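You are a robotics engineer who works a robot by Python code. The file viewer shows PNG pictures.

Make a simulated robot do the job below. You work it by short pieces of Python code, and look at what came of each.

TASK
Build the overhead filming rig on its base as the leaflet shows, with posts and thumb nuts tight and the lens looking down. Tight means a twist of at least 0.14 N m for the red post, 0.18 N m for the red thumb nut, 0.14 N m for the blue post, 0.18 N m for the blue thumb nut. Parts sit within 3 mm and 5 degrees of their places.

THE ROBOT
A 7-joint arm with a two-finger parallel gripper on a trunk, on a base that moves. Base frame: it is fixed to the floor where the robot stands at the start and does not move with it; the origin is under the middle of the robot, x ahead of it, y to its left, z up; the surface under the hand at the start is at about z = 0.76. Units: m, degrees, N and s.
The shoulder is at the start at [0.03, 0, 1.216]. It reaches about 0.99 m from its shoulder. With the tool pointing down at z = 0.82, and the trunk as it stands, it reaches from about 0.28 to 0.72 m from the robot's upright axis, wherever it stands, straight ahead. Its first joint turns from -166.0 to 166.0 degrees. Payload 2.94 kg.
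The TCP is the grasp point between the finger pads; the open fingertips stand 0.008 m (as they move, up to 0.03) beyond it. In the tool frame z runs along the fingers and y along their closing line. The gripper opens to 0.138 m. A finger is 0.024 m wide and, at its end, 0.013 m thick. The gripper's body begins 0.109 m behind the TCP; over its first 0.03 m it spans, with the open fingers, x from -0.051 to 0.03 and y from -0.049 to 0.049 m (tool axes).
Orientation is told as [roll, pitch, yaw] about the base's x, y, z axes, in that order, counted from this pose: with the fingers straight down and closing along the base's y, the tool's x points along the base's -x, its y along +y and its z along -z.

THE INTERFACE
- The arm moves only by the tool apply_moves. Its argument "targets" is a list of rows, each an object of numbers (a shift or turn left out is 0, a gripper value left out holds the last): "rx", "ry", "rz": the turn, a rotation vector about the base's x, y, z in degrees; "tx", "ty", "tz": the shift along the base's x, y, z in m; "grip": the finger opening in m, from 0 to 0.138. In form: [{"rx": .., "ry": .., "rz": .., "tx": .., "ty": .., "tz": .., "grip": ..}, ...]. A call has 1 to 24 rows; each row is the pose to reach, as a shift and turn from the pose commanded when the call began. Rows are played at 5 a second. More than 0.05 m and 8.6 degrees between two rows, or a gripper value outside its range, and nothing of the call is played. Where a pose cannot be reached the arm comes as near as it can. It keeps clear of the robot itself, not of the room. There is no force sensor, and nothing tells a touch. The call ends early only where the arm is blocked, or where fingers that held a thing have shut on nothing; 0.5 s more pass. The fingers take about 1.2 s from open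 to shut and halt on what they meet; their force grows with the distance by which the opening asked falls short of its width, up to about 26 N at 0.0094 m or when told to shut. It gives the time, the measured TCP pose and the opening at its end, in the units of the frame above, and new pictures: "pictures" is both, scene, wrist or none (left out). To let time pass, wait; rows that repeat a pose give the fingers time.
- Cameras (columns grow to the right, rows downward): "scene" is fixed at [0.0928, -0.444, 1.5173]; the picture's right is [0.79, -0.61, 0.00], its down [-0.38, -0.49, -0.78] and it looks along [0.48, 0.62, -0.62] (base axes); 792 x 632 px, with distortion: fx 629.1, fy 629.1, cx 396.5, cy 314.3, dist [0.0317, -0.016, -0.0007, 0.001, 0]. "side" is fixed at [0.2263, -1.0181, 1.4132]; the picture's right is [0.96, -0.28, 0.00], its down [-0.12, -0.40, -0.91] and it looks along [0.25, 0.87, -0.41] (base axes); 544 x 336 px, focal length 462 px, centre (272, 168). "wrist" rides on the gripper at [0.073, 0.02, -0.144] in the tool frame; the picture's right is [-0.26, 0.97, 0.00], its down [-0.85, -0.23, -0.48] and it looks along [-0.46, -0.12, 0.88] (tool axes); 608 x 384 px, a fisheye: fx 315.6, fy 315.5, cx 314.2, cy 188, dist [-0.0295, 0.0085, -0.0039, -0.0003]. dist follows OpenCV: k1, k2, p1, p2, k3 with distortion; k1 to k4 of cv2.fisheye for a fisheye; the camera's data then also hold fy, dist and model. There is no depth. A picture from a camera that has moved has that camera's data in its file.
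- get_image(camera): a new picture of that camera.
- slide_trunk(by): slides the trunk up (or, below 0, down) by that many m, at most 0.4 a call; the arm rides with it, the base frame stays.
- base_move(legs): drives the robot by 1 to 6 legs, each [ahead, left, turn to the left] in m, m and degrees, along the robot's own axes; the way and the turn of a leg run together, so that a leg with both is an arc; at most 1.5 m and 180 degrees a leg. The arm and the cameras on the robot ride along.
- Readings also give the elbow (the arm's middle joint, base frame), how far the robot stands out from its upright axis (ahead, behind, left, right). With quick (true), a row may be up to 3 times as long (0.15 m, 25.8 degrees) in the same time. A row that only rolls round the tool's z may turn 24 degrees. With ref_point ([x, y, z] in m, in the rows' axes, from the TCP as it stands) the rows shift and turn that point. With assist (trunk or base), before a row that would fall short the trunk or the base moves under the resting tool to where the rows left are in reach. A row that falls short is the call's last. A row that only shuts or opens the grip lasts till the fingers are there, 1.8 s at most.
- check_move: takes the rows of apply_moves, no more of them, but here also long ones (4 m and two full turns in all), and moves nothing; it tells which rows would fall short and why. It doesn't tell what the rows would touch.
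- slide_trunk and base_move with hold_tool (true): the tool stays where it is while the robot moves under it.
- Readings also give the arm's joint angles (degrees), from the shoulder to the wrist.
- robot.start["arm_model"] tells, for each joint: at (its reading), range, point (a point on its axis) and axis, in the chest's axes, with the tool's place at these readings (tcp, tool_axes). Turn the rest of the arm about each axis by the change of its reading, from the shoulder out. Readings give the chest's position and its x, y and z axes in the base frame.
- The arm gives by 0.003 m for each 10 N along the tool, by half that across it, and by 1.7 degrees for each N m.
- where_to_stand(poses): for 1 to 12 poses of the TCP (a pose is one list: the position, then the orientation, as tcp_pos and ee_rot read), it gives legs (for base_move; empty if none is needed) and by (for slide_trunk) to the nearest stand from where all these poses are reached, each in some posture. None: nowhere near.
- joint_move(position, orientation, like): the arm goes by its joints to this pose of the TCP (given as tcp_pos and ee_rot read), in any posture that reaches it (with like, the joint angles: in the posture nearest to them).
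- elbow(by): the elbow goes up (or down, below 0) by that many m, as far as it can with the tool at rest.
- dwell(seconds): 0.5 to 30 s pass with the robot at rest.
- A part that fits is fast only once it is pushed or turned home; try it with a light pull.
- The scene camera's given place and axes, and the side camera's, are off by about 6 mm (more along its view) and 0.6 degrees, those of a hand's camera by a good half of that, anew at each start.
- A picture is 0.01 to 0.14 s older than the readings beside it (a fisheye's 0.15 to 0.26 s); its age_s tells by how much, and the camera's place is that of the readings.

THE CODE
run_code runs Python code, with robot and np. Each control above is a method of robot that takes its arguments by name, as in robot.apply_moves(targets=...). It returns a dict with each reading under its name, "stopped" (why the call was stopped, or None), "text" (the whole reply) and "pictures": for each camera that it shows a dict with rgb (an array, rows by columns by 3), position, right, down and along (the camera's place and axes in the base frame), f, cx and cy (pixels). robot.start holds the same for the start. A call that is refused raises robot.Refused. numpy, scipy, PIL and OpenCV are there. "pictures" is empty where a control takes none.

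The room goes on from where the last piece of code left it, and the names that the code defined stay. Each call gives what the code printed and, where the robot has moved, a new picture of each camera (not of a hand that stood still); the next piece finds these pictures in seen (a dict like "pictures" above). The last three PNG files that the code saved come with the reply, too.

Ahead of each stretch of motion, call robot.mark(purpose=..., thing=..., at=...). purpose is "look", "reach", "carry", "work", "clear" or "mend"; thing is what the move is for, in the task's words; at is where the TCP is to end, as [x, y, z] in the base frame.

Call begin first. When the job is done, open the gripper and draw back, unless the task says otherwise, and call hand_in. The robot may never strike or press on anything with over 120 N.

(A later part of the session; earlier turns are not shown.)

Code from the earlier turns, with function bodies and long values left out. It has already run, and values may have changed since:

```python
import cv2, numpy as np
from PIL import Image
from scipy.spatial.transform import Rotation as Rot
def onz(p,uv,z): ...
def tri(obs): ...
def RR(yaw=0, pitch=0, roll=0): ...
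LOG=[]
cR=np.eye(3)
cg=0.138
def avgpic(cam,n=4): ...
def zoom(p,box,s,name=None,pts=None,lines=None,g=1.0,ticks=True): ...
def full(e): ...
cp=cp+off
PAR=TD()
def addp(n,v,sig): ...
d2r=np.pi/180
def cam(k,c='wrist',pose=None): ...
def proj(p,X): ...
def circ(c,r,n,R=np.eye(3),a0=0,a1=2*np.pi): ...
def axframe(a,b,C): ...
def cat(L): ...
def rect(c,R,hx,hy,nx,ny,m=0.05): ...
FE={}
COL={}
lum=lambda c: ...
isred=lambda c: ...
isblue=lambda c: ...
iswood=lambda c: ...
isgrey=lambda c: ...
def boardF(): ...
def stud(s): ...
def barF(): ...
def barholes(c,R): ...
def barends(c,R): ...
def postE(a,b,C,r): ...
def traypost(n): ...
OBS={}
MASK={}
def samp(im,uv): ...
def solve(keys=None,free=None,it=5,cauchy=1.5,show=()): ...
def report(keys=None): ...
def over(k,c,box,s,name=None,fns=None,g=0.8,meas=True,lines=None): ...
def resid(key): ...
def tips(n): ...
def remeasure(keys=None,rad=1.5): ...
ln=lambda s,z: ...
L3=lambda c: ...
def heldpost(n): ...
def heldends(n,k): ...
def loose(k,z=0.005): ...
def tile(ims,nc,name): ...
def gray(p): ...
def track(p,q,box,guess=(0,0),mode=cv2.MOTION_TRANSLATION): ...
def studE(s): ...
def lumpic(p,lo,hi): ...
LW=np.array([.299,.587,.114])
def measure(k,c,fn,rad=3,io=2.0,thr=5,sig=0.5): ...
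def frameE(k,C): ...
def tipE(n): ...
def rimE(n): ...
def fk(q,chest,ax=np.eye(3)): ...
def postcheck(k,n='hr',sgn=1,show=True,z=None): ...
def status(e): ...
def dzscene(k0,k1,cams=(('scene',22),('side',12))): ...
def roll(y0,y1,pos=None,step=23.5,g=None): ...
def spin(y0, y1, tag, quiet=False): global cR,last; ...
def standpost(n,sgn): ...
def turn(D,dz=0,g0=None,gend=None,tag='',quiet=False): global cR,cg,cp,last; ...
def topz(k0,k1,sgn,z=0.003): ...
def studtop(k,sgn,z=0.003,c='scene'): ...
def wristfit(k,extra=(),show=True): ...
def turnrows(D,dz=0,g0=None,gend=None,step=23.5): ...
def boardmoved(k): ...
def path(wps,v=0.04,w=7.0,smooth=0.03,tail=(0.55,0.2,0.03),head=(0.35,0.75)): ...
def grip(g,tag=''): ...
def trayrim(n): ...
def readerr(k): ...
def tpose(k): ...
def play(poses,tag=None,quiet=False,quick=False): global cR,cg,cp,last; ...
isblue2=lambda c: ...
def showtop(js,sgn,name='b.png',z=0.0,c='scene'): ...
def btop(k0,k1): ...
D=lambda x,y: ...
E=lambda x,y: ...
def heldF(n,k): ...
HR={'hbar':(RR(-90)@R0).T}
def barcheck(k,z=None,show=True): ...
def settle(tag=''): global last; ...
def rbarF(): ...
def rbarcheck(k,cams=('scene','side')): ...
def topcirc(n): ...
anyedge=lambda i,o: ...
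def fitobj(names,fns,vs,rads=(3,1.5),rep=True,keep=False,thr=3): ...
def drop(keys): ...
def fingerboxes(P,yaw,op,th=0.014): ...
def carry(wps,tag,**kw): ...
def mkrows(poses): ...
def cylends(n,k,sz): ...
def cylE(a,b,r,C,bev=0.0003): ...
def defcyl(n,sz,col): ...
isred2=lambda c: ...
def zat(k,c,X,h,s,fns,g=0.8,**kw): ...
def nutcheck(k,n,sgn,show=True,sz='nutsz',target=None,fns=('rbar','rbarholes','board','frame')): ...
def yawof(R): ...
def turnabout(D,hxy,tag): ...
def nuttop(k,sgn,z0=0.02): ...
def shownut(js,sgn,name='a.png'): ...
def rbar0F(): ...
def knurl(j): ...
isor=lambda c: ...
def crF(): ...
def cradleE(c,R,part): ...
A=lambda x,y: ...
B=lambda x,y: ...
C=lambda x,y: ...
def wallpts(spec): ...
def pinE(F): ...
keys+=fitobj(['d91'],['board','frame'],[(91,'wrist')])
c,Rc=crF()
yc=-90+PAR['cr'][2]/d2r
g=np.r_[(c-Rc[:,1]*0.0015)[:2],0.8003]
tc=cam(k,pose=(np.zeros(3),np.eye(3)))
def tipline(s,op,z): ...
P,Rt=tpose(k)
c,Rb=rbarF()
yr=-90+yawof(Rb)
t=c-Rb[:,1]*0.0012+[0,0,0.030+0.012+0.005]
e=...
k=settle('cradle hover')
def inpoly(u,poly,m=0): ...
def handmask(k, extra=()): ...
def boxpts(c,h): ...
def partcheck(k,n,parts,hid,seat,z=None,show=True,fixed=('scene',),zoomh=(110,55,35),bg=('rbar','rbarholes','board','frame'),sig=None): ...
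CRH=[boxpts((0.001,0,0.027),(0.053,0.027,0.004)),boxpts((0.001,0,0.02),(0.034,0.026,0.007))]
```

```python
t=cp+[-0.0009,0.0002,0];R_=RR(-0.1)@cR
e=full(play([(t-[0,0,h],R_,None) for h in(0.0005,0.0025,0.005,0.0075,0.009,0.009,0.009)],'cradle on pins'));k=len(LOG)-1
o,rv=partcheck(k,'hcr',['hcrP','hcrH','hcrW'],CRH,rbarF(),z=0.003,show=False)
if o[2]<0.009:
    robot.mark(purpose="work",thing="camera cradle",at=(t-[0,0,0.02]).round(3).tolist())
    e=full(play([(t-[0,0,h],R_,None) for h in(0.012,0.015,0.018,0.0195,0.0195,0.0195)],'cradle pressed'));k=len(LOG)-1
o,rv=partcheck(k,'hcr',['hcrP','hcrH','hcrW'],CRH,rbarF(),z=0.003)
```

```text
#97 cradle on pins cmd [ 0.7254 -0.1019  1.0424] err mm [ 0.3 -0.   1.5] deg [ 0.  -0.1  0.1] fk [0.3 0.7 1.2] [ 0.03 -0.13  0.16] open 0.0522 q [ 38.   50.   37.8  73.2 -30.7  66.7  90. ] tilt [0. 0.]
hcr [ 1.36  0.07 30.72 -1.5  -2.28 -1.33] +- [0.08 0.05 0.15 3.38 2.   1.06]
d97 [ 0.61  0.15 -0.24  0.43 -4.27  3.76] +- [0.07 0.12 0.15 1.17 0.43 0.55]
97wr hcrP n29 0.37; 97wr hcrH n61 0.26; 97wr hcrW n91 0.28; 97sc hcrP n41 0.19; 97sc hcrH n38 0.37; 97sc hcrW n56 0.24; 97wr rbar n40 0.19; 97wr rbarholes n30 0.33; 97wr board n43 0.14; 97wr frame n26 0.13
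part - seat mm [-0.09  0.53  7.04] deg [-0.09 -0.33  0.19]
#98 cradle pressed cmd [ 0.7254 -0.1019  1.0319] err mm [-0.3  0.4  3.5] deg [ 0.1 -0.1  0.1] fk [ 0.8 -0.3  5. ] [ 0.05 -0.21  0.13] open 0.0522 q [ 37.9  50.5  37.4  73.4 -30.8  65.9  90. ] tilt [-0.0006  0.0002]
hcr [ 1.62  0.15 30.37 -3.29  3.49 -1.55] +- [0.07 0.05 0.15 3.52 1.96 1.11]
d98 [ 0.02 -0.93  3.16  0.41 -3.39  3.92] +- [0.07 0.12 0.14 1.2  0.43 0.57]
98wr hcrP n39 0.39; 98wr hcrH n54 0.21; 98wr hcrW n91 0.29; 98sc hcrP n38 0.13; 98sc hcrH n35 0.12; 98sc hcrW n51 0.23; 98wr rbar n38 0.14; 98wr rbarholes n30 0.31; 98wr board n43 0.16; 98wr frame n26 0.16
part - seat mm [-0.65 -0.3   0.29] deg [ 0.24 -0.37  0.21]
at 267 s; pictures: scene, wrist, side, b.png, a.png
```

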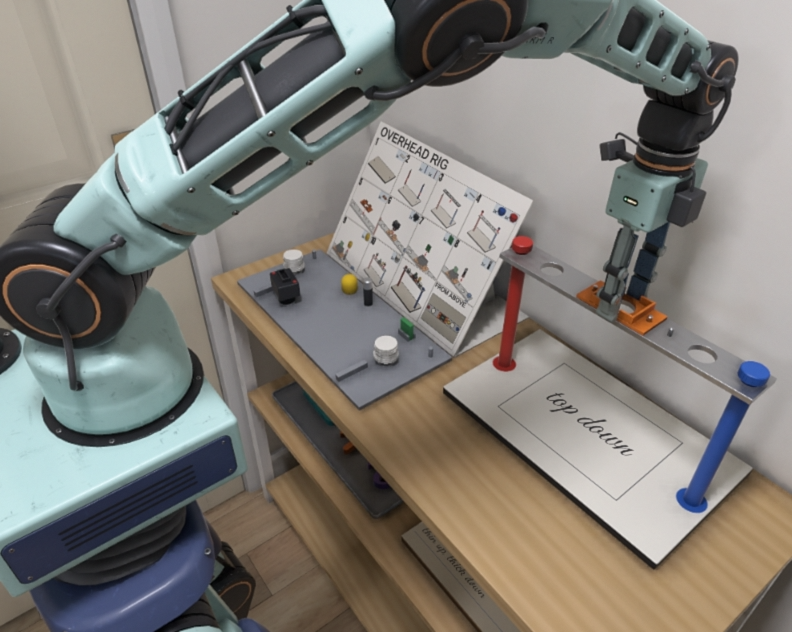

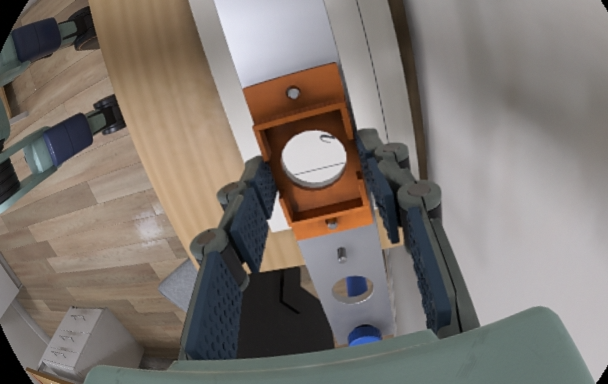

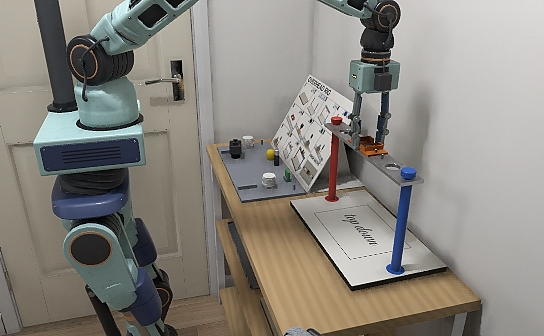

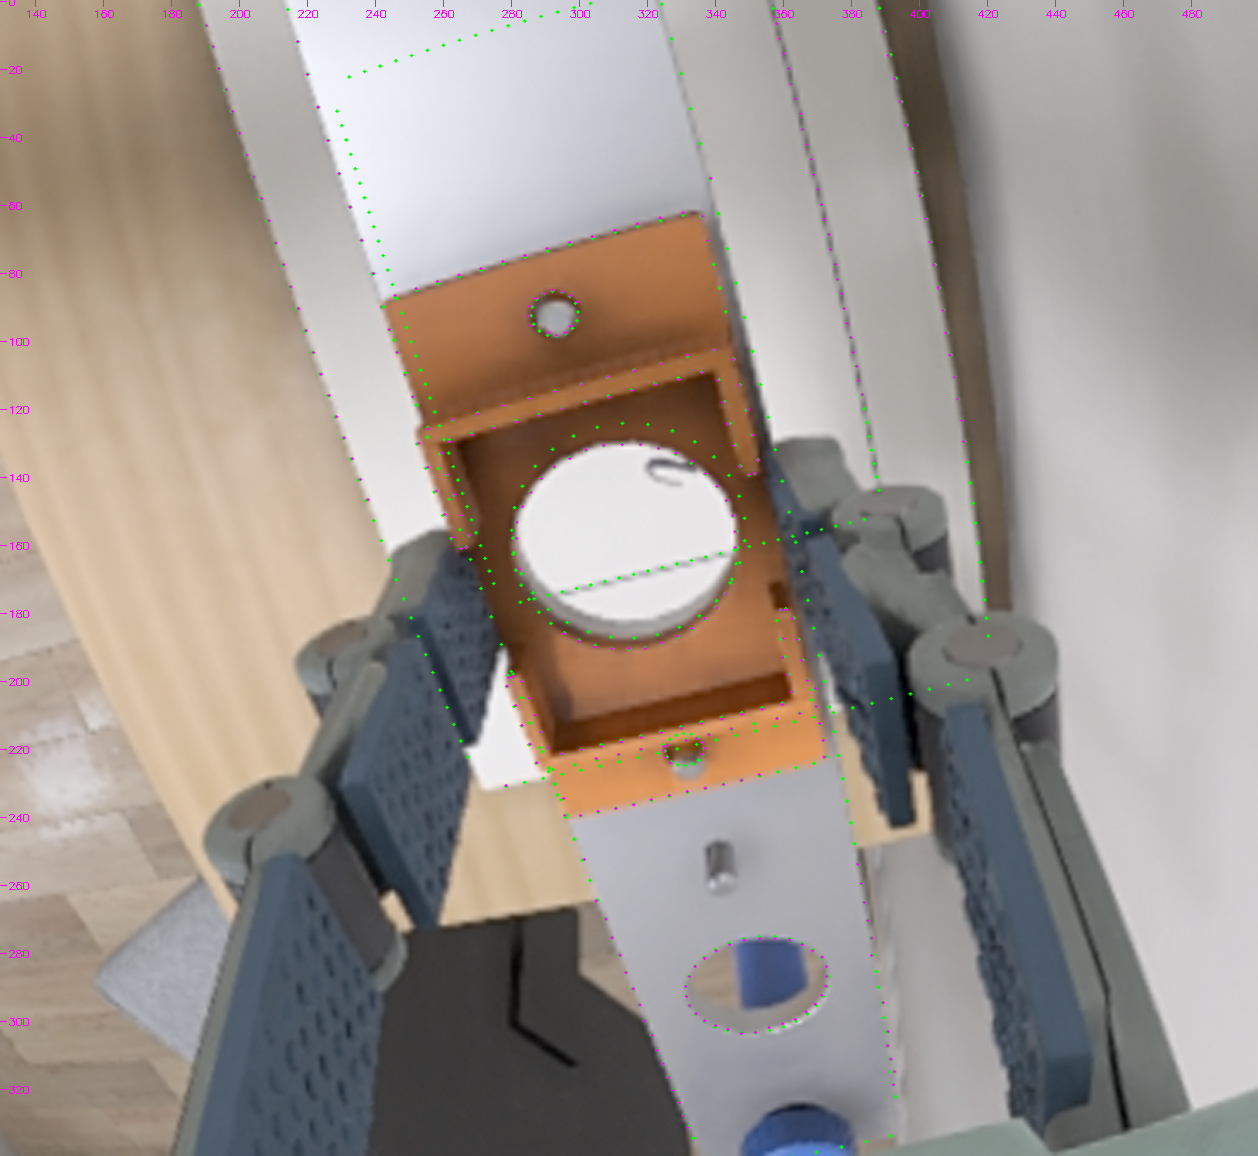

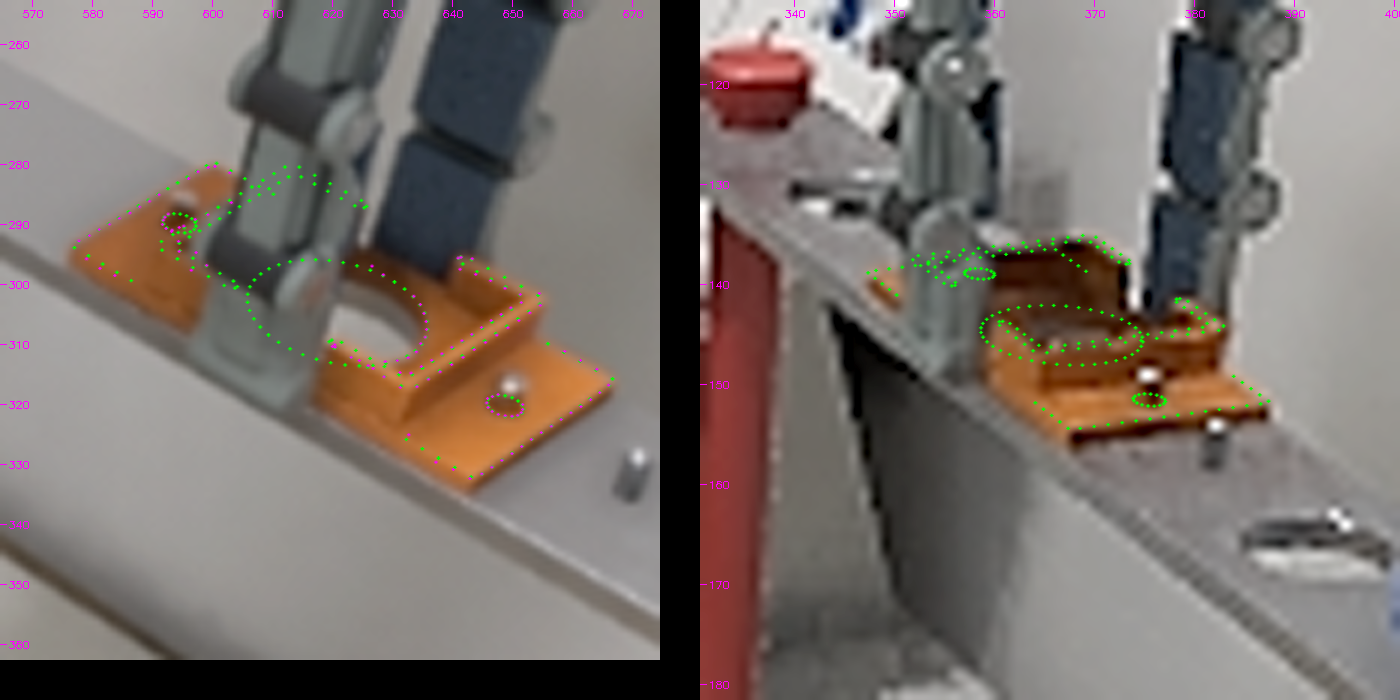

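```python
t=cp.copy()
e=full(play([(t-[0,0,h],R_,None) for h in(0.0035,0.0035,0.0035)],'cradle pressed'));k=len(LOG)-1
o,rv=partcheck(k,'hcr',['hcrP','hcrH','hcrW'],CRH,rbarF(),z=0.005,show=False)
zn=tpose(k)[0][2]+0.0003
e=full(play([(np.r_[t[:2],z],R_,None) for z in(zn-0.002,zn+0.0015,zn+0.0015,zn+0.0015)],'cradle pulled'));k=len(LOG)-1
o,rv=partcheck(k,'hcr',['hcrP','hcrH','hcrW'],CRH,rbarF(),z=0.003,show=False)
```

```text
#99 cradle pressed cmd [ 0.7254 -0.1019  1.0284] err mm [-0.3  0.4  7. ] deg [ 0.01 -0.2   0.1 ] fk [ 1.4 -0.7  8.2] [ 0.   -0.2   0.08] open 0.0522 q [ 37.8  50.6  37.3  73.2 -30.8  66.   90. ] tilt [-0.0014  0.0003]
hcr [ 1.62  0.14 30.38 -2.62  4.21 -1.49] +- [0.07 0.05 0.14 3.5  1.95 1.11]
d99 [-0.01 -0.87  6.61 -0.35 -3.79  4.16] +- [0.07 0.12 0.14 1.2  0.43 0.56]
99wr hcrP n40 0.49; 99wr hcrH n55 0.23; 99wr hcrW n92 0.31; 99sc hcrP n39 0.12; 99sc hcrH n33 0.14; 99sc hcrW n51 0.22; 99wr rbar n38 0.14; 99wr rbarholes n30 0.31; 99wr board n43 0.19; 99wr frame n26 0.16
part - seat mm [-0.68 -0.26  0.23] deg [ 0.24 -0.36  0.22]
#100 cradle pulled cmd [ 0.7254 -0.1019  1.0368] err mm [ 0.2 -0.2  0.3] deg [ 0.01 -0.2   0.1 ] fk [-0.5 -0.4  0.2] [-0.01 -0.14  0.06] open 0.0522 q [ 37.9  50.2  37.2  73.7 -30.6  65.8  90. ] tilt [0.0001 0.    ]
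hcr [ 1.65  0.2  30.24 -2.17  4.7  -0.83] +- [0.07 0.05 0.14 3.52 1.99 1.12]
d100 [-0.1  -0.87 -1.74  0.14 -3.88  3.11] +- [0.07 0.12 0.14 1.2  0.43 0.55]
100wr hcrP n40 0.44; 100wr hcrH n52 0.19; 100wr hcrW n92 0.29; 100sc hcrP n36 0.12; 100sc hcrH n34 0.15; 100sc hcrW n52 0.24; 100wr rbar n39 0.17; 100wr rbarholes n30 0.25; 100wr board n43 0.15; 100wr frame n26 0.17
part - seat mm [-0.7  -0.21  0.43] deg [ 0.29 -0.34  0.13]
at 269 s; pictures: scene, wrist, side
```

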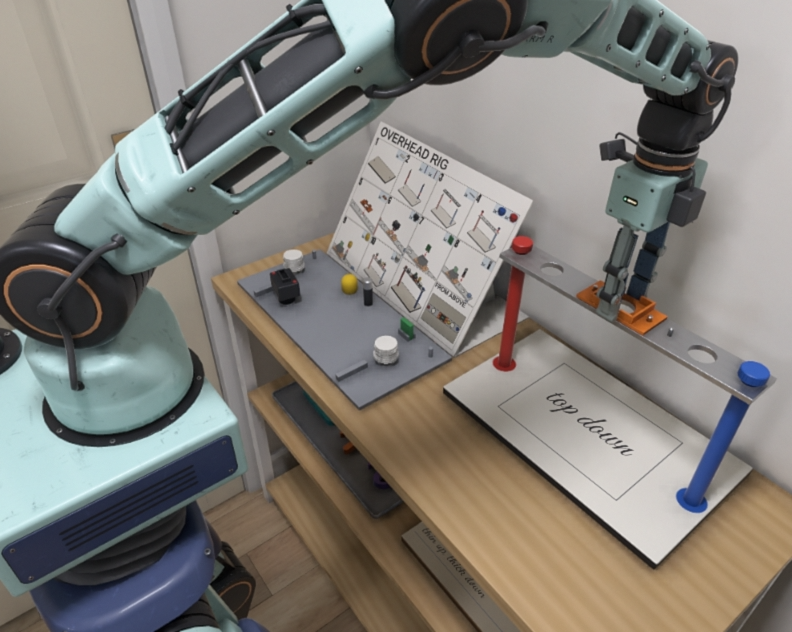

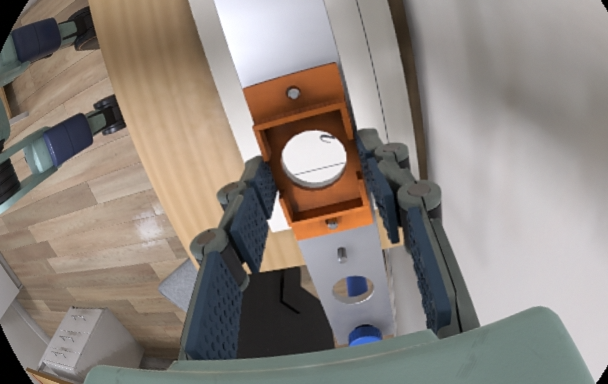

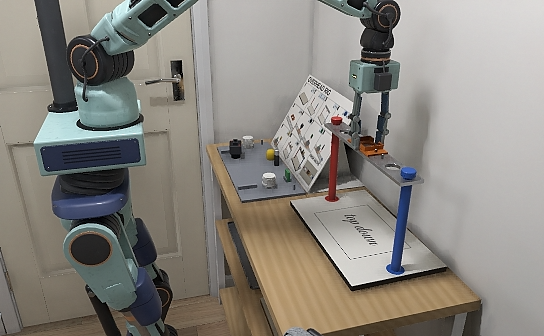

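```python
robot.mark(purpose="clear",thing="camera cradle",at=[0.725,-0.102,1.09])
e=grip(0.062,'cradle released');k=len(LOG)-1
LOG[k]['scene']=avgpic('scene',8);LOG[k]['side']=avgpic('side',8)
tile([zoom(LOG[k]['scene'],(262,260,310,310),16,g=.5),zoom(LOG[k]['side'],(222,134,250,163),28,g=.5)],2,'a.png')
zoom(LOG[74]['wrist'],(100,55,250,215),7,'b.png',g=.45)
zoom(LOG[94]['wrist'],(55,0,185,40),9,'c.png',g=.45);
```

```text
#101 cradle released cmd [ 0.7254 -0.1019  1.0368] err mm [ 0.1 -0.2  0.5] deg [ 0.01 -0.2   0.1 ] fk [-0.5 -0.4  0.4] [-0.01 -0.15  0.06] open 0.062 q [ 37.9  50.2  37.2  73.7 -30.6  65.8  90. ] tilt [0. 0.]
at 269 s; pictures: scene, wrist, side, a.png, b.png, c.png
```

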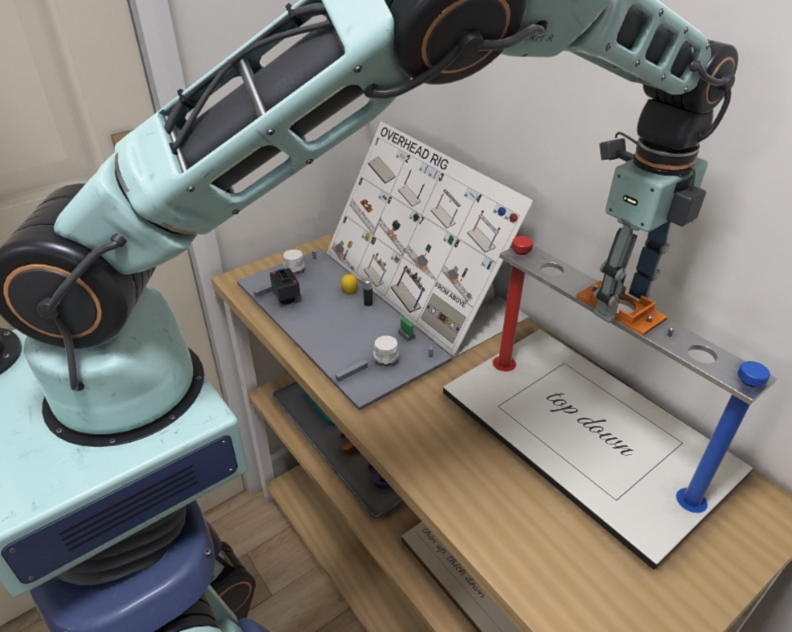

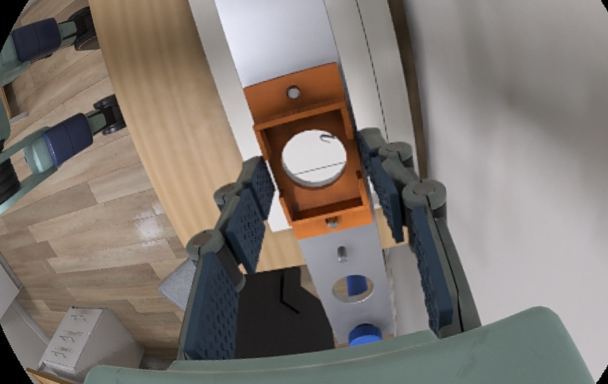

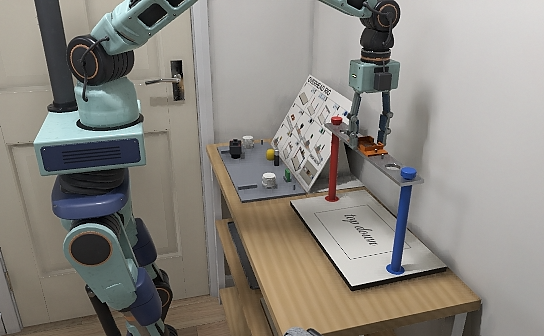

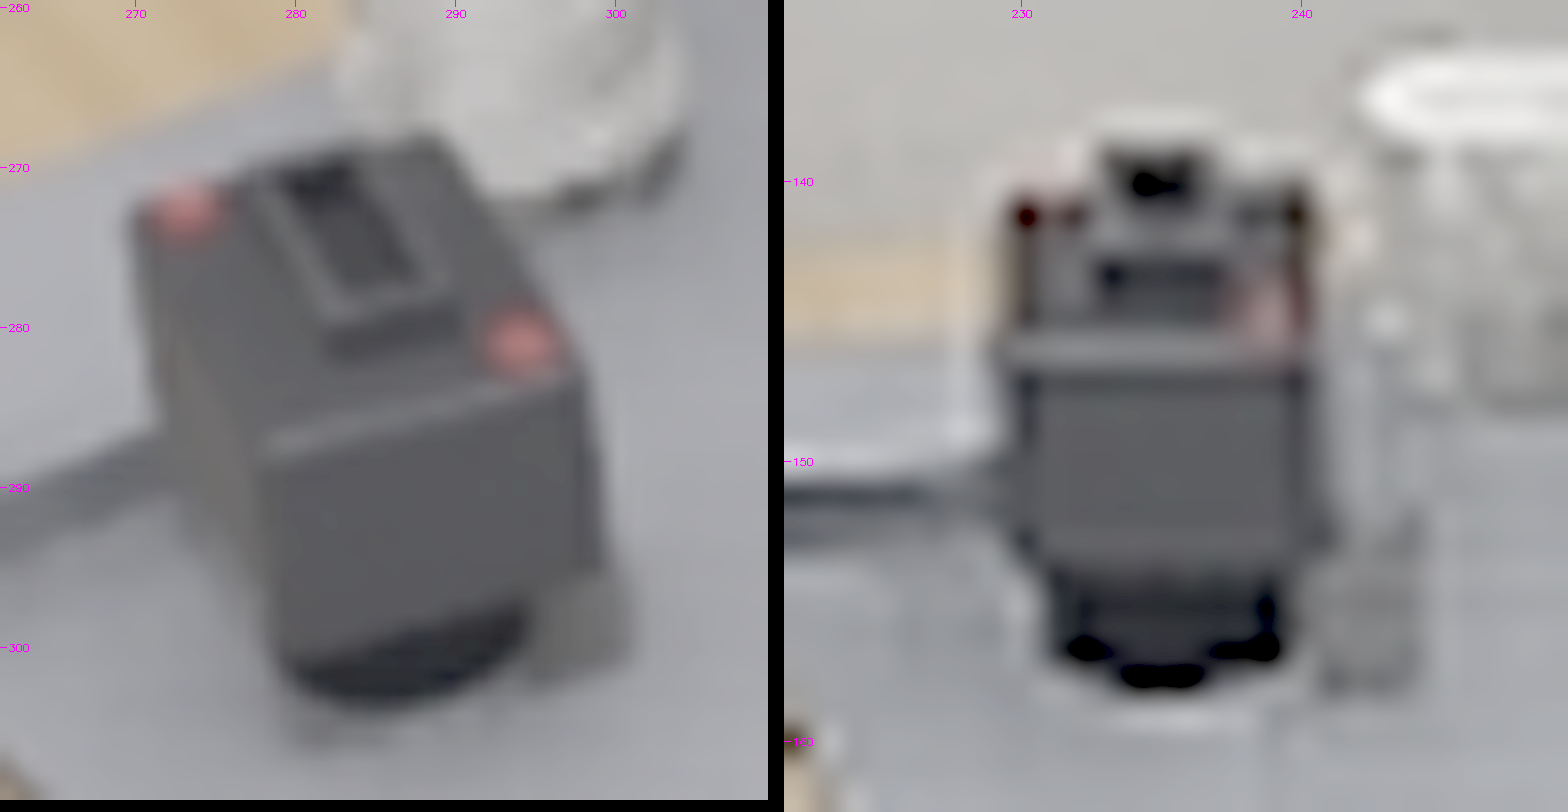

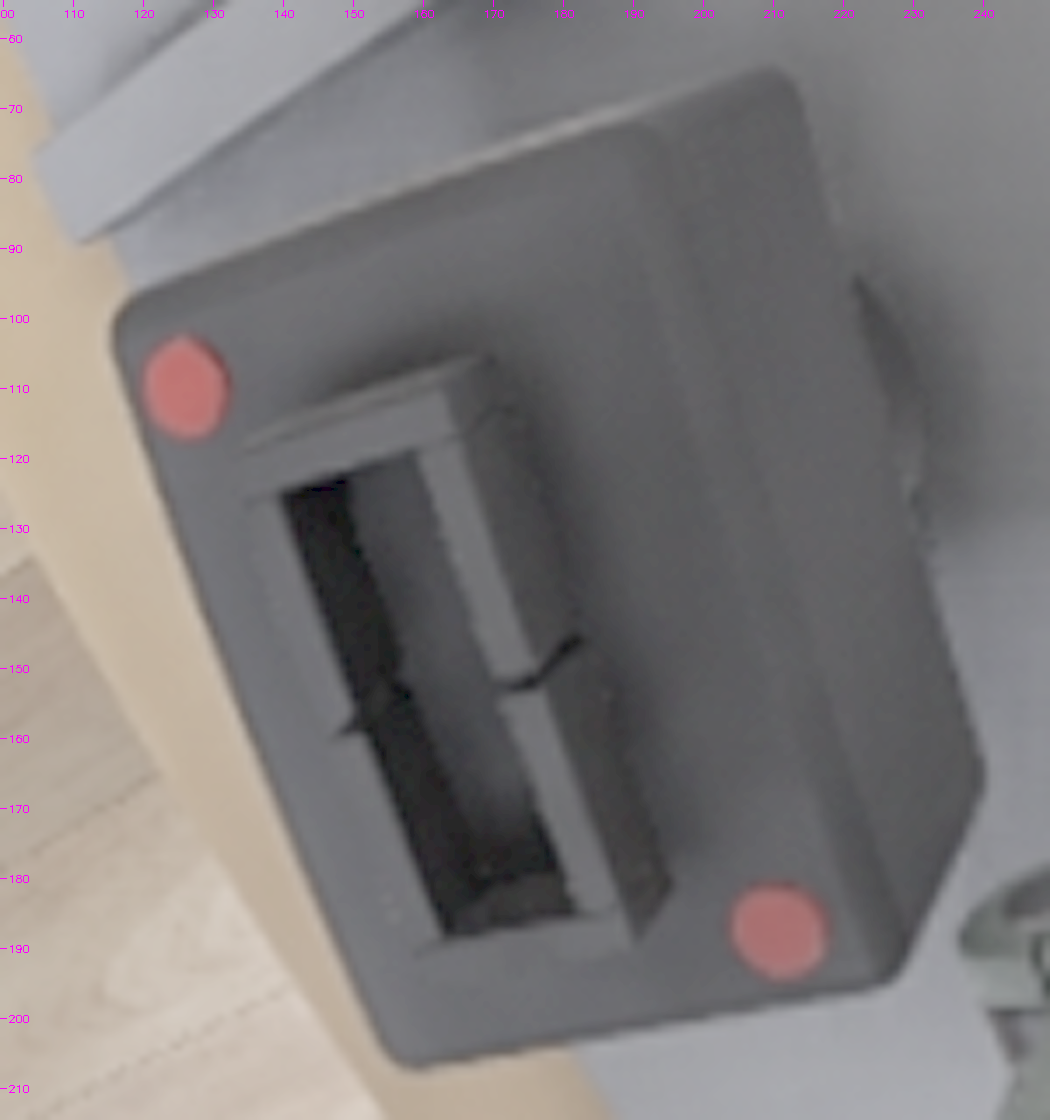

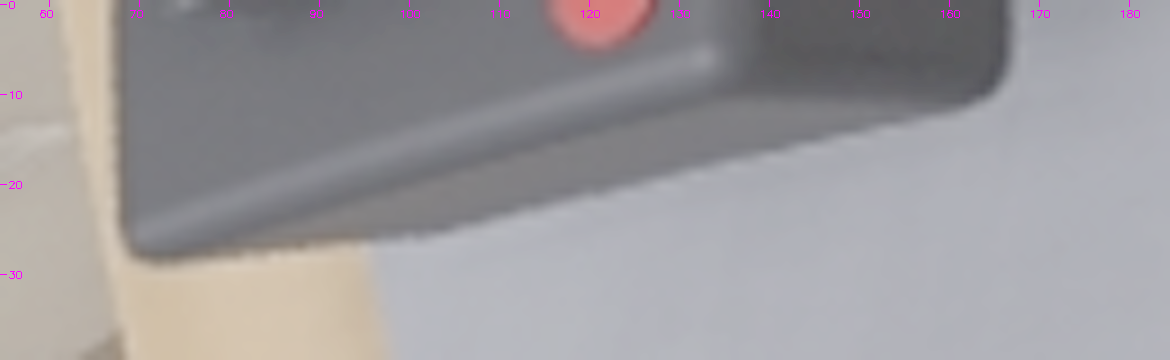

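```python
import inspect
print(len(LOG), cp, yawof(cR), cg)
```

```text
102 [ 0.7254 -0.1019  1.0368] -88.49579770972558 0.062
at 269 s; pictures: none, as the robot has not moved
```

```python
Image.fromarray(cam(101,'scene')['rgb']).save('a.png');Image.fromarray(cam(101,'side')['rgb']).save('b.png');Image.fromarray(cam(101,'wrist')['rgb']).save('c.png')
```

```text
(k, c, box, s, name=None, fns=None, g=0.8, meas=True, lines=None)
at 269 s; pictures: a.png, b.png, c.png
```

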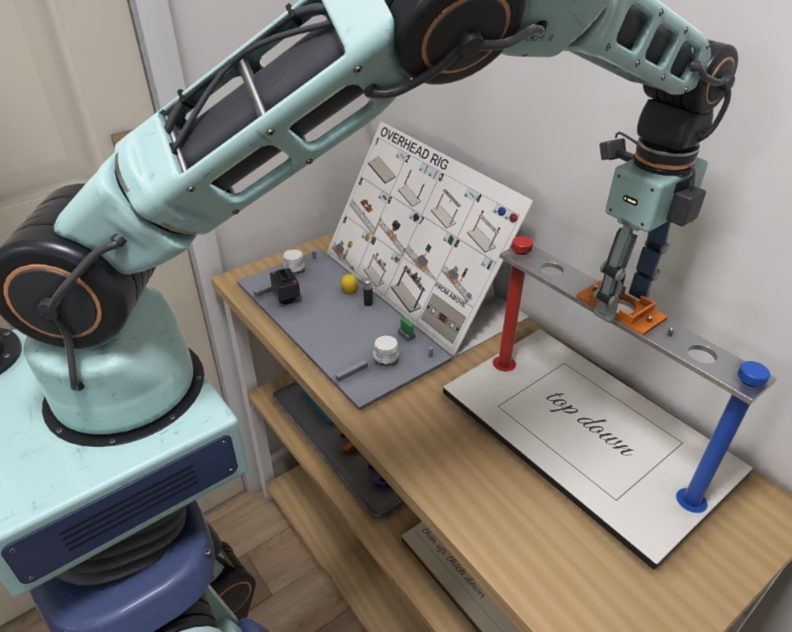

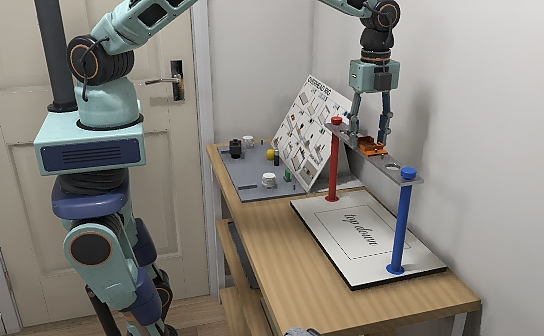

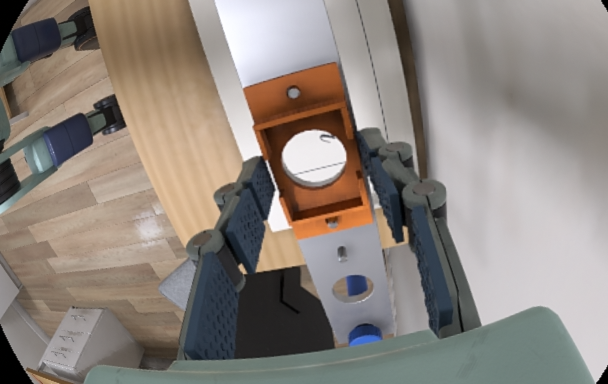

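```python
for k in range(70,102):
    e=LOG[k]
    if 'wrist' in e:
        u=proj(cam(k),[0.52,0.45,0.822])[0]
        print(k,e['tag'],np.round(e['cmd'][0],3),round(yawof(e['cmd'][1]),1),u.round(0))
a,_=tri([(cam(101,'scene'),(294.1,281.0)),(cam(74),(210.8,187.4))]);print(a,_)
b,_=tri([(cam(101,'scene'),(273.2,272.8)),(cam(74),(126.2,109.8))]);print(b,_)
print((a+b)/2,a-b)
tile([zoom(cam(101,'scene'),(245,235,325,315),9,g=.7),zoom(cam(74),(70,60,270,260),3.6,g=.7)],2,'a.png')
```

```text
70 rn stroke 5 [0.722 0.074 1.038] -153.0 [ 65. 187.]
71 firm [0.722 0.074 1.038] -160.5 [ 82. 214.]
72 red nut released [0.722 0.074 1.038] -160.5 [ 84. 216.]
73 at blue nut [0.566 0.416 0.802] -97.0 [190. 178.]
74 blue nut gripped [0.566 0.416 0.802] -97.0 [190. 178.]
75 blue nut over stud [ 0.731 -0.276  1.054] 136.0 [243. 383.]
76 blue nut hover [ 0.731 -0.276  1.054] 136.0 [243. 383.]
77 blue nut on stud [ 0.732 -0.276  1.044] 136.0 [243. 386.]
78 blue nut on stud [ 0.731 -0.275  1.045] 118.0 [329. 393.]
79  [ 0.731 -0.276  1.04 ] 118.0 [329. 394.]
80 bn stroke 1 [ 0.731 -0.276  1.04 ] 164.0 [113. 337.]
81 rewind [ 0.731 -0.276  1.04 ] 140.0 [222. 385.]
82 bn stroke 2 [ 0.731 -0.276  1.039] 164.0 [111. 337.]
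83 rewind [ 0.731 -0.276  1.04 ] 140.0 [223. 385.]
84 bn stroke 3 [ 0.731 -0.276  1.039] 164.0 [111. 339.]
85 rewind [ 0.731 -0.276  1.04 ] 140.0 [221. 384.]
86 bn stroke 4 [ 0.731 -0.276  1.039] 164.0 [112. 338.]
87 rewind [ 0.731 -0.276  1.039] 104.0 [396. 386.]
88 bn stroke 5 [ 0.731 -0.276  1.038] -121.0 [-30. -26.]
89 firm [ 0.731 -0.276  1.038] -173.0 [ 25. 259.]
90 firm [ 0.731 -0.276  1.038] 179.5 [ 51. 289.]
91 blue nut released [ 0.731 -0.276  1.038] 179.5 [ 51. 289.]
92 at cradle [0.584 0.332 0.8  ] -86.0 [107. -10.]
93 at cradle [0.584 0.332 0.8  ] -86.0 [106. -10.]
94 cradle gripped [0.584 0.332 0.8  ] -86.0 [106. -11.]
95 cradle over pins [ 0.726 -0.102  1.051] -88.4 [  99. -162.]
96 cradle hover [ 0.726 -0.102  1.051] -88.4 [  99. -162.]
97 cradle on pins [ 0.725 -0.102  1.042] -88.5 [  97. -164.]
98 cradle pressed [ 0.725 -0.102  1.032] -88.5 [  95. -166.]
99 cradle pressed [ 0.725 -0.102  1.028] -88.5 [  95. -166.]
100 cradle pulled [ 0.725 -0.102  1.037] -88.5 [  95. -166.]
101 cradle released [ 0.725 -0.102  1.037] -88.5 [  95. -165.]
[0.5279 0.4425 0.8235] [ 0.3  0.  -0.1 -0. ]
[0.5093 0.4914 0.8232] [-0.1 -0.1  0.   0. ]
[0.5186 0.467  0.8234] [ 0.0186 -0.0489  0.0003]
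at 269 s; pictures: a.png
```

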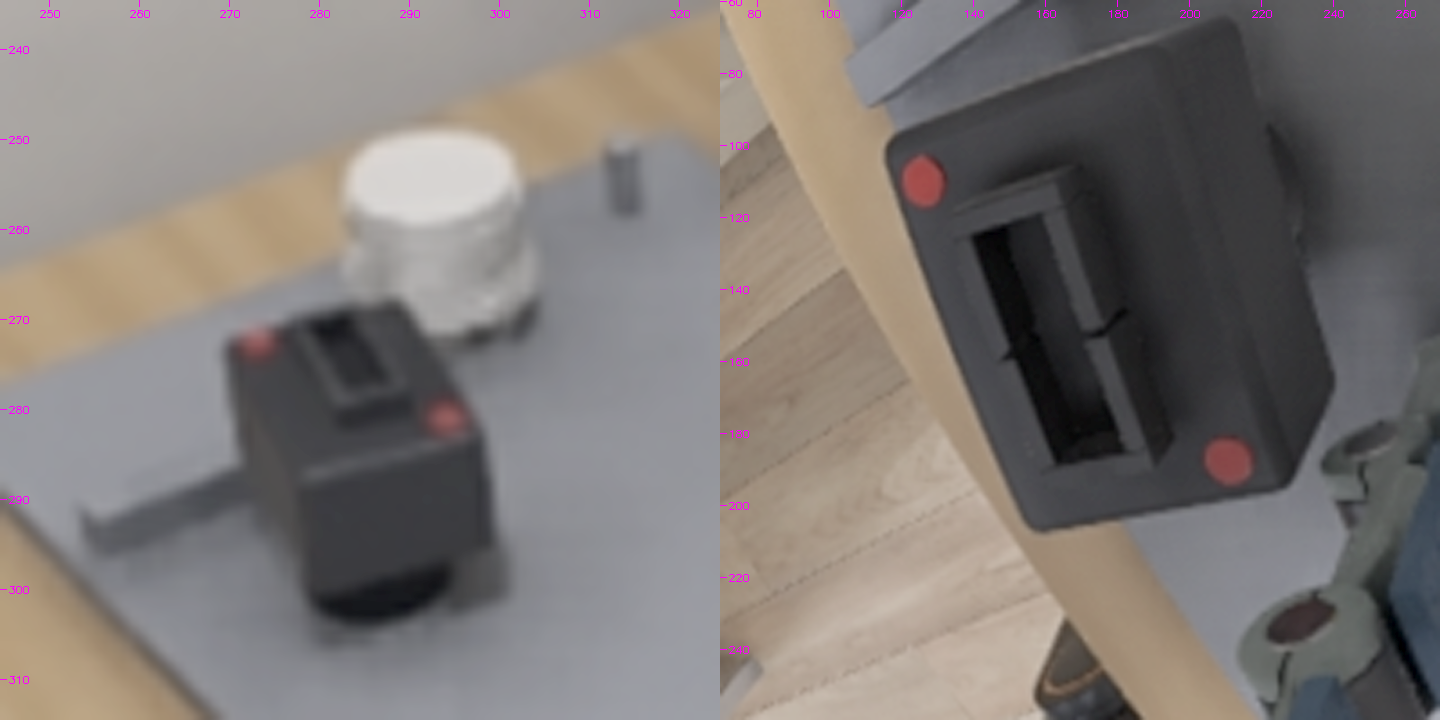

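```python
p=cam(74)
W=lambda x,y:(70+(x-720+.5)/3.6-.5,60+(y+.5)/3.6-.5)
for nm,pt,z in(('top',[(880,140),(1160,40),(1295,492),(1030,535)],0.8225),('rimout',[(948,217),(1058,180),(1152,468),(1042,487)],0.829),('rimin',[(970,235),(1045,210),(1123,452),(1055,465)],0.829)):
    X=onz(p,[W(*q) for q in pt],z);print(nm,X.mean(0),[ (round(np.linalg.norm(X[(i+1)%4]-X[i])*1e3,1),round(np.degrees(np.arctan2(*(X[(i+1)%4]-X[i])[1::-1])),1)) for i in range(4)])
def camE(c,R,part,C=None):
    hx,hy,H,sx,sy,w,rh,dx,dy,dr,dz,lr,ll=PAR['cmsz']
    if part=='T': return rect(c,R,hx,hy,12,16,.12)
    if part=='S': return cat([rect(c+R[:,2]*rh,R,sx,sy,4,12,.12)])
    if part=='O': return cat([rect(c+R[:,2]*rh,R,sx+w,sy+w,4,12,.12)])
    if part=='D': return cat([circ(c+R@[s*dx,-s*dy,dz],dr,16,R) for s in(1,-1)])
    if part=='B': return rect(c-R[:,2]*H,R,hx,hy,12,16,.12)
    if part=='L': return circ(c-R[:,2]*(H+ll),lr,40,R)
addp('cmsz',[.0205,.0285,.032,.005,.0155,.003,.007,.013,.0225,.003,.001,.017,.021],.002)
addp('cm',[.5186,.467,.8225,-9.8*d2r],[.002,.002,.002,.05])
def cmF(): h=PAR['cm'];return h[:3],RR(h[3]/d2r)
for q in 'TSODBL': FE['cm'+q]=(lambda q:lambda k,C:camE(*cmF(),q))(q)
tile([over(101,'scene',(245,235,325,315),9,None,['cm'+q for q in 'TSODBL'],g=.7),over(74,'wrist',(90,50,260,220),4.3,None,['cm'+q for q in 'TSODBL'],g=.55)],2,'a.png')
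```

```text
top [0.5194 0.4671 0.8225] [(np.float64(40.4), np.float64(-11.8)), (np.float64(57.3), np.float64(-102.2)), (np.float64(40.3), np.float64(167.6)), (np.float64(56.8), np.float64(77.9))]
rimout [0.5175 0.4667 0.829 ] [(np.float64(15.8), np.float64(-11.3)), (np.float64(36.3), np.float64(-103.2)), (np.float64(16.3), np.float64(167.2)), (np.float64(35.9), np.float64(76.1))]
rimin [0.5174 0.4666 0.829 ] [(np.float64(10.9), np.float64(-11.0)), (np.float64(30.7), np.float64(-103.9)), (np.float64(10.1), np.float64(167.7)), (np.float64(30.4), np.float64(77.6))]
at 269 s; pictures: a.png
```

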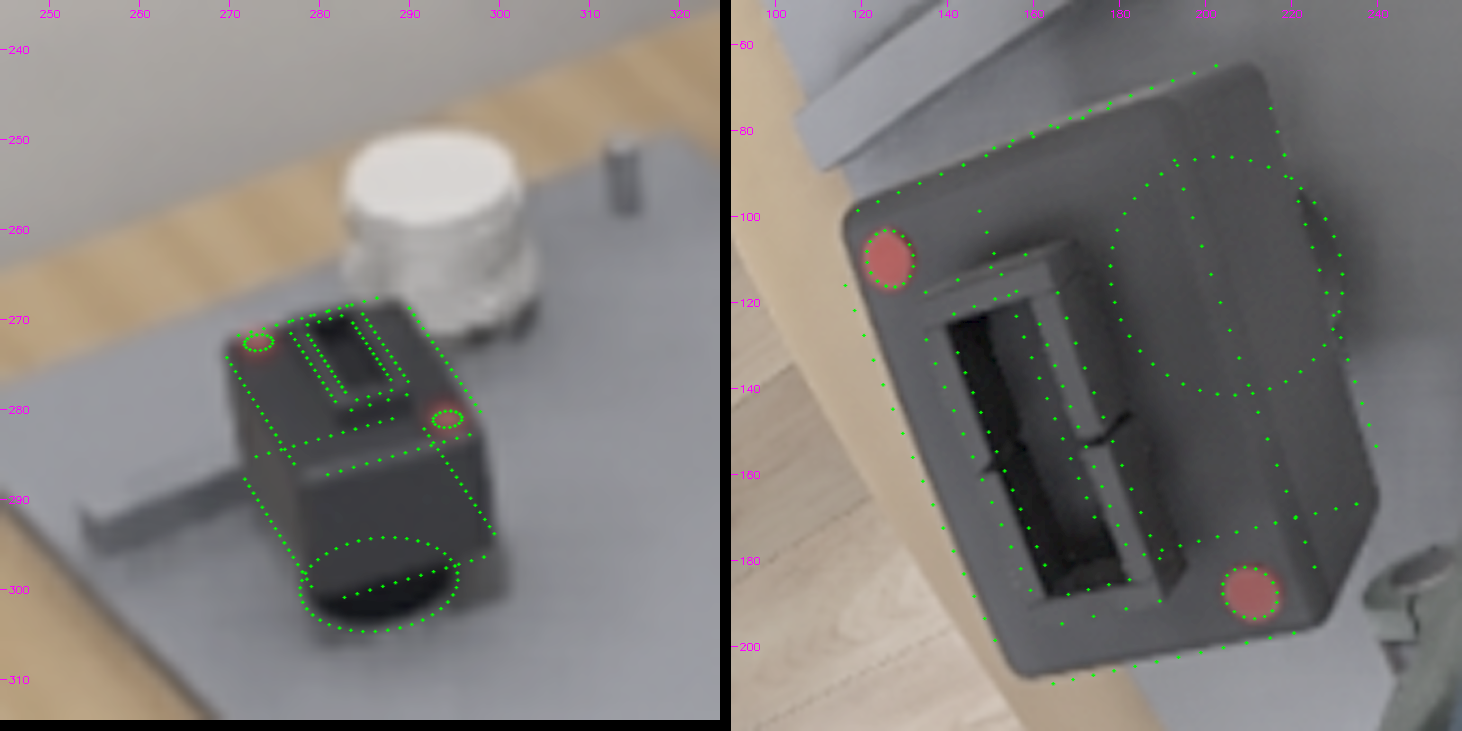

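```python
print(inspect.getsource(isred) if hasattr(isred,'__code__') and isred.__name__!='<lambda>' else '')
dotc=lambda v:(v[...,0]>v[...,1]*1.35)&(v[...,0]>70)
COL['cmD']=lambda i,o:dotc(i)^dotc(o)
COL['cmS']=lambda i,o:(np.abs(i@LW-o@LW)>6)&(i@LW<110)&(o@LW<110)
COL['cmO']=lambda i,o:(np.abs(i@LW-o@LW)>4)&(i@LW<110)&(o@LW<110)
PAR['cm'][3]=-12.2*d2r;PAR['cmsz'][6]=.0055;PAR['cmsz'][7:9]=[.0142,.022]
keys=fitobj(['cm','cmsz'],['cmD','cmS','cmO'],[(74,'wrist'),(101,'scene')],rads=(2.5,1.5,1.2))
tile([over(101,'scene',(245,235,325,315),9,None,['cm'+q for q in 'TSODBL'],g=.7),over(74,'wrist',(90,50,260,220),4.3,None,['cm'+q for q in 'TSODBL'],g=.55)],2,'a.png')
drop(keys);print(PAR['cm'][3]/d2r)
```

```text
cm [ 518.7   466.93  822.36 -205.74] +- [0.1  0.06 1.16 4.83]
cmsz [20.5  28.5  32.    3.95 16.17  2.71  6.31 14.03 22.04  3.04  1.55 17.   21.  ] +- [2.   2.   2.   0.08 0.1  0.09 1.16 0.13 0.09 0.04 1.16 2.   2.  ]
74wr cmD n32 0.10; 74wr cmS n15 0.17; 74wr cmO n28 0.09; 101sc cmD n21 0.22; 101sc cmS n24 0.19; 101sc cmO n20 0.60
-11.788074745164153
at 269 s; pictures: a.png
```

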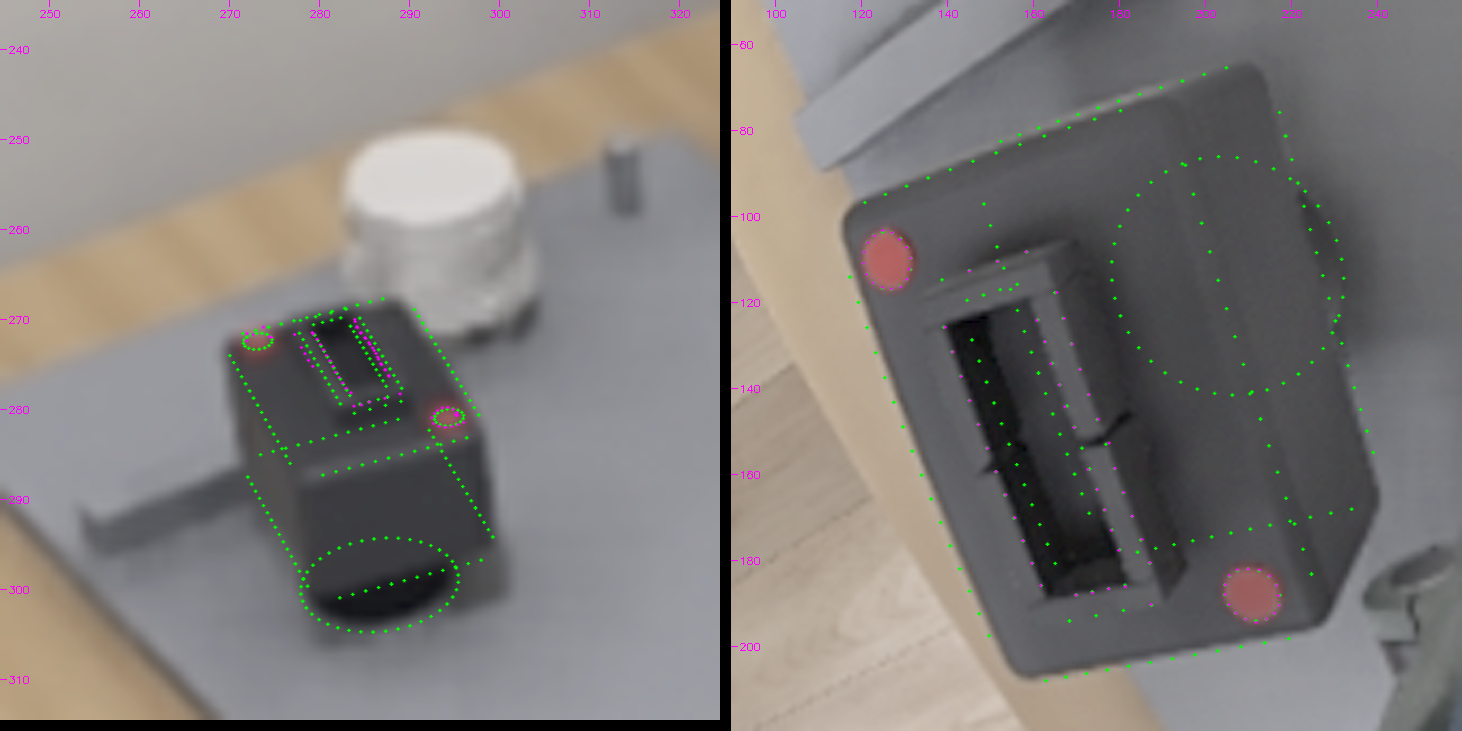

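```python
G=np.array([0.5187,0.4669,0.8350]);Rg=RR(-101.9)
robot.mark(purpose='reach',thing='camera',at=G.tolist())
wps=[(cp+[0,0,0.045],cR,None,0.025),([0.68,-0.03,1.10],RR(-90),0.068),([0.56,0.25,1.04],RR(-97)),(G+[0,0,0.10],Rg),(G+[0,0,0.04],Rg,None,0.03),(G,Rg,None,0.018)]
ps=path(wps);print(len(ps));print(np.array([p[0] for p in ps]).round(3))
```

```text
26
[[ 0.725 -0.102  1.045]
 [ 0.724 -0.1    1.062]
 [ 0.717 -0.088  1.08 ]
 [ 0.7   -0.062  1.091]
 [ 0.682 -0.03   1.095]
 [ 0.666  0.004  1.092]
 [ 0.65   0.039  1.085]
 [ 0.636  0.074  1.078]
 [ 0.621  0.109  1.07 ]
 [ 0.606  0.143  1.063]
 [ 0.591  0.178  1.055]
 [ 0.576  0.213  1.048]
 [ 0.563  0.248  1.038]
 [ 0.554  0.282  1.024]
 [ 0.547  0.316  1.008]
 [ 0.541  0.35   0.991]
 [ 0.534  0.385  0.975]
 [ 0.528  0.419  0.958]
 [ 0.522  0.448  0.94 ]
 [ 0.519  0.464  0.917]
 [ 0.519  0.467  0.89 ]
 [ 0.519  0.467  0.867]
 [ 0.519  0.467  0.849]
 [ 0.519  0.467  0.839]
 [ 0.519  0.467  0.836]
 [ 0.519  0.467  0.835]]
at 269 s; pictures: none, as the robot has not moved
```

```python
ps=path(wps,v=0.047);print(len(ps));e=play(ps,'at camera');k=settle('at camera')
PAR['cmsz'][3:7]=[.0052,.0153,.0028,.009];addp('cmsz',PAR['cmsz'].copy(),[.002]*10+[.0003,.002,.002])
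tile([over(k,'scene',(245,235,325,315),9,None,['cm'+q for q in 'TSODBL'],g=.7),over(k,'wrist',(200,60,430,290),3.2,None,['cm'+q for q in 'TSODB'],g=.55)],2,'a.png')
```

```text
23
#102 at camera cmd [0.5187 0.4669 0.835 ] err mm [-0.2  1.5  0.6] deg [-0.22 -0.06  0.1 ] fk [-0.9  2.2  0.4] [-0.1  -0.09  0.19] open 0.0681 q [-42.6  57.7   6.5  88.9 -10.1  34.  156.2] tilt [0. 0.]
#103 at camera cmd [0.5187 0.4669 0.835 ] err mm [-0.2  1.5  0.7] deg [-0.12 -0.08  0.1 ] fk [-1.6  1.6 -0. ] [-0.17 -0.02  0.2 ] open 0.0681 q [-42.6  57.7   6.5  89.  -10.1  34.  156.2] tilt [0. 0.]
at 274 s; pictures: scene, wrist, side, a.png
```

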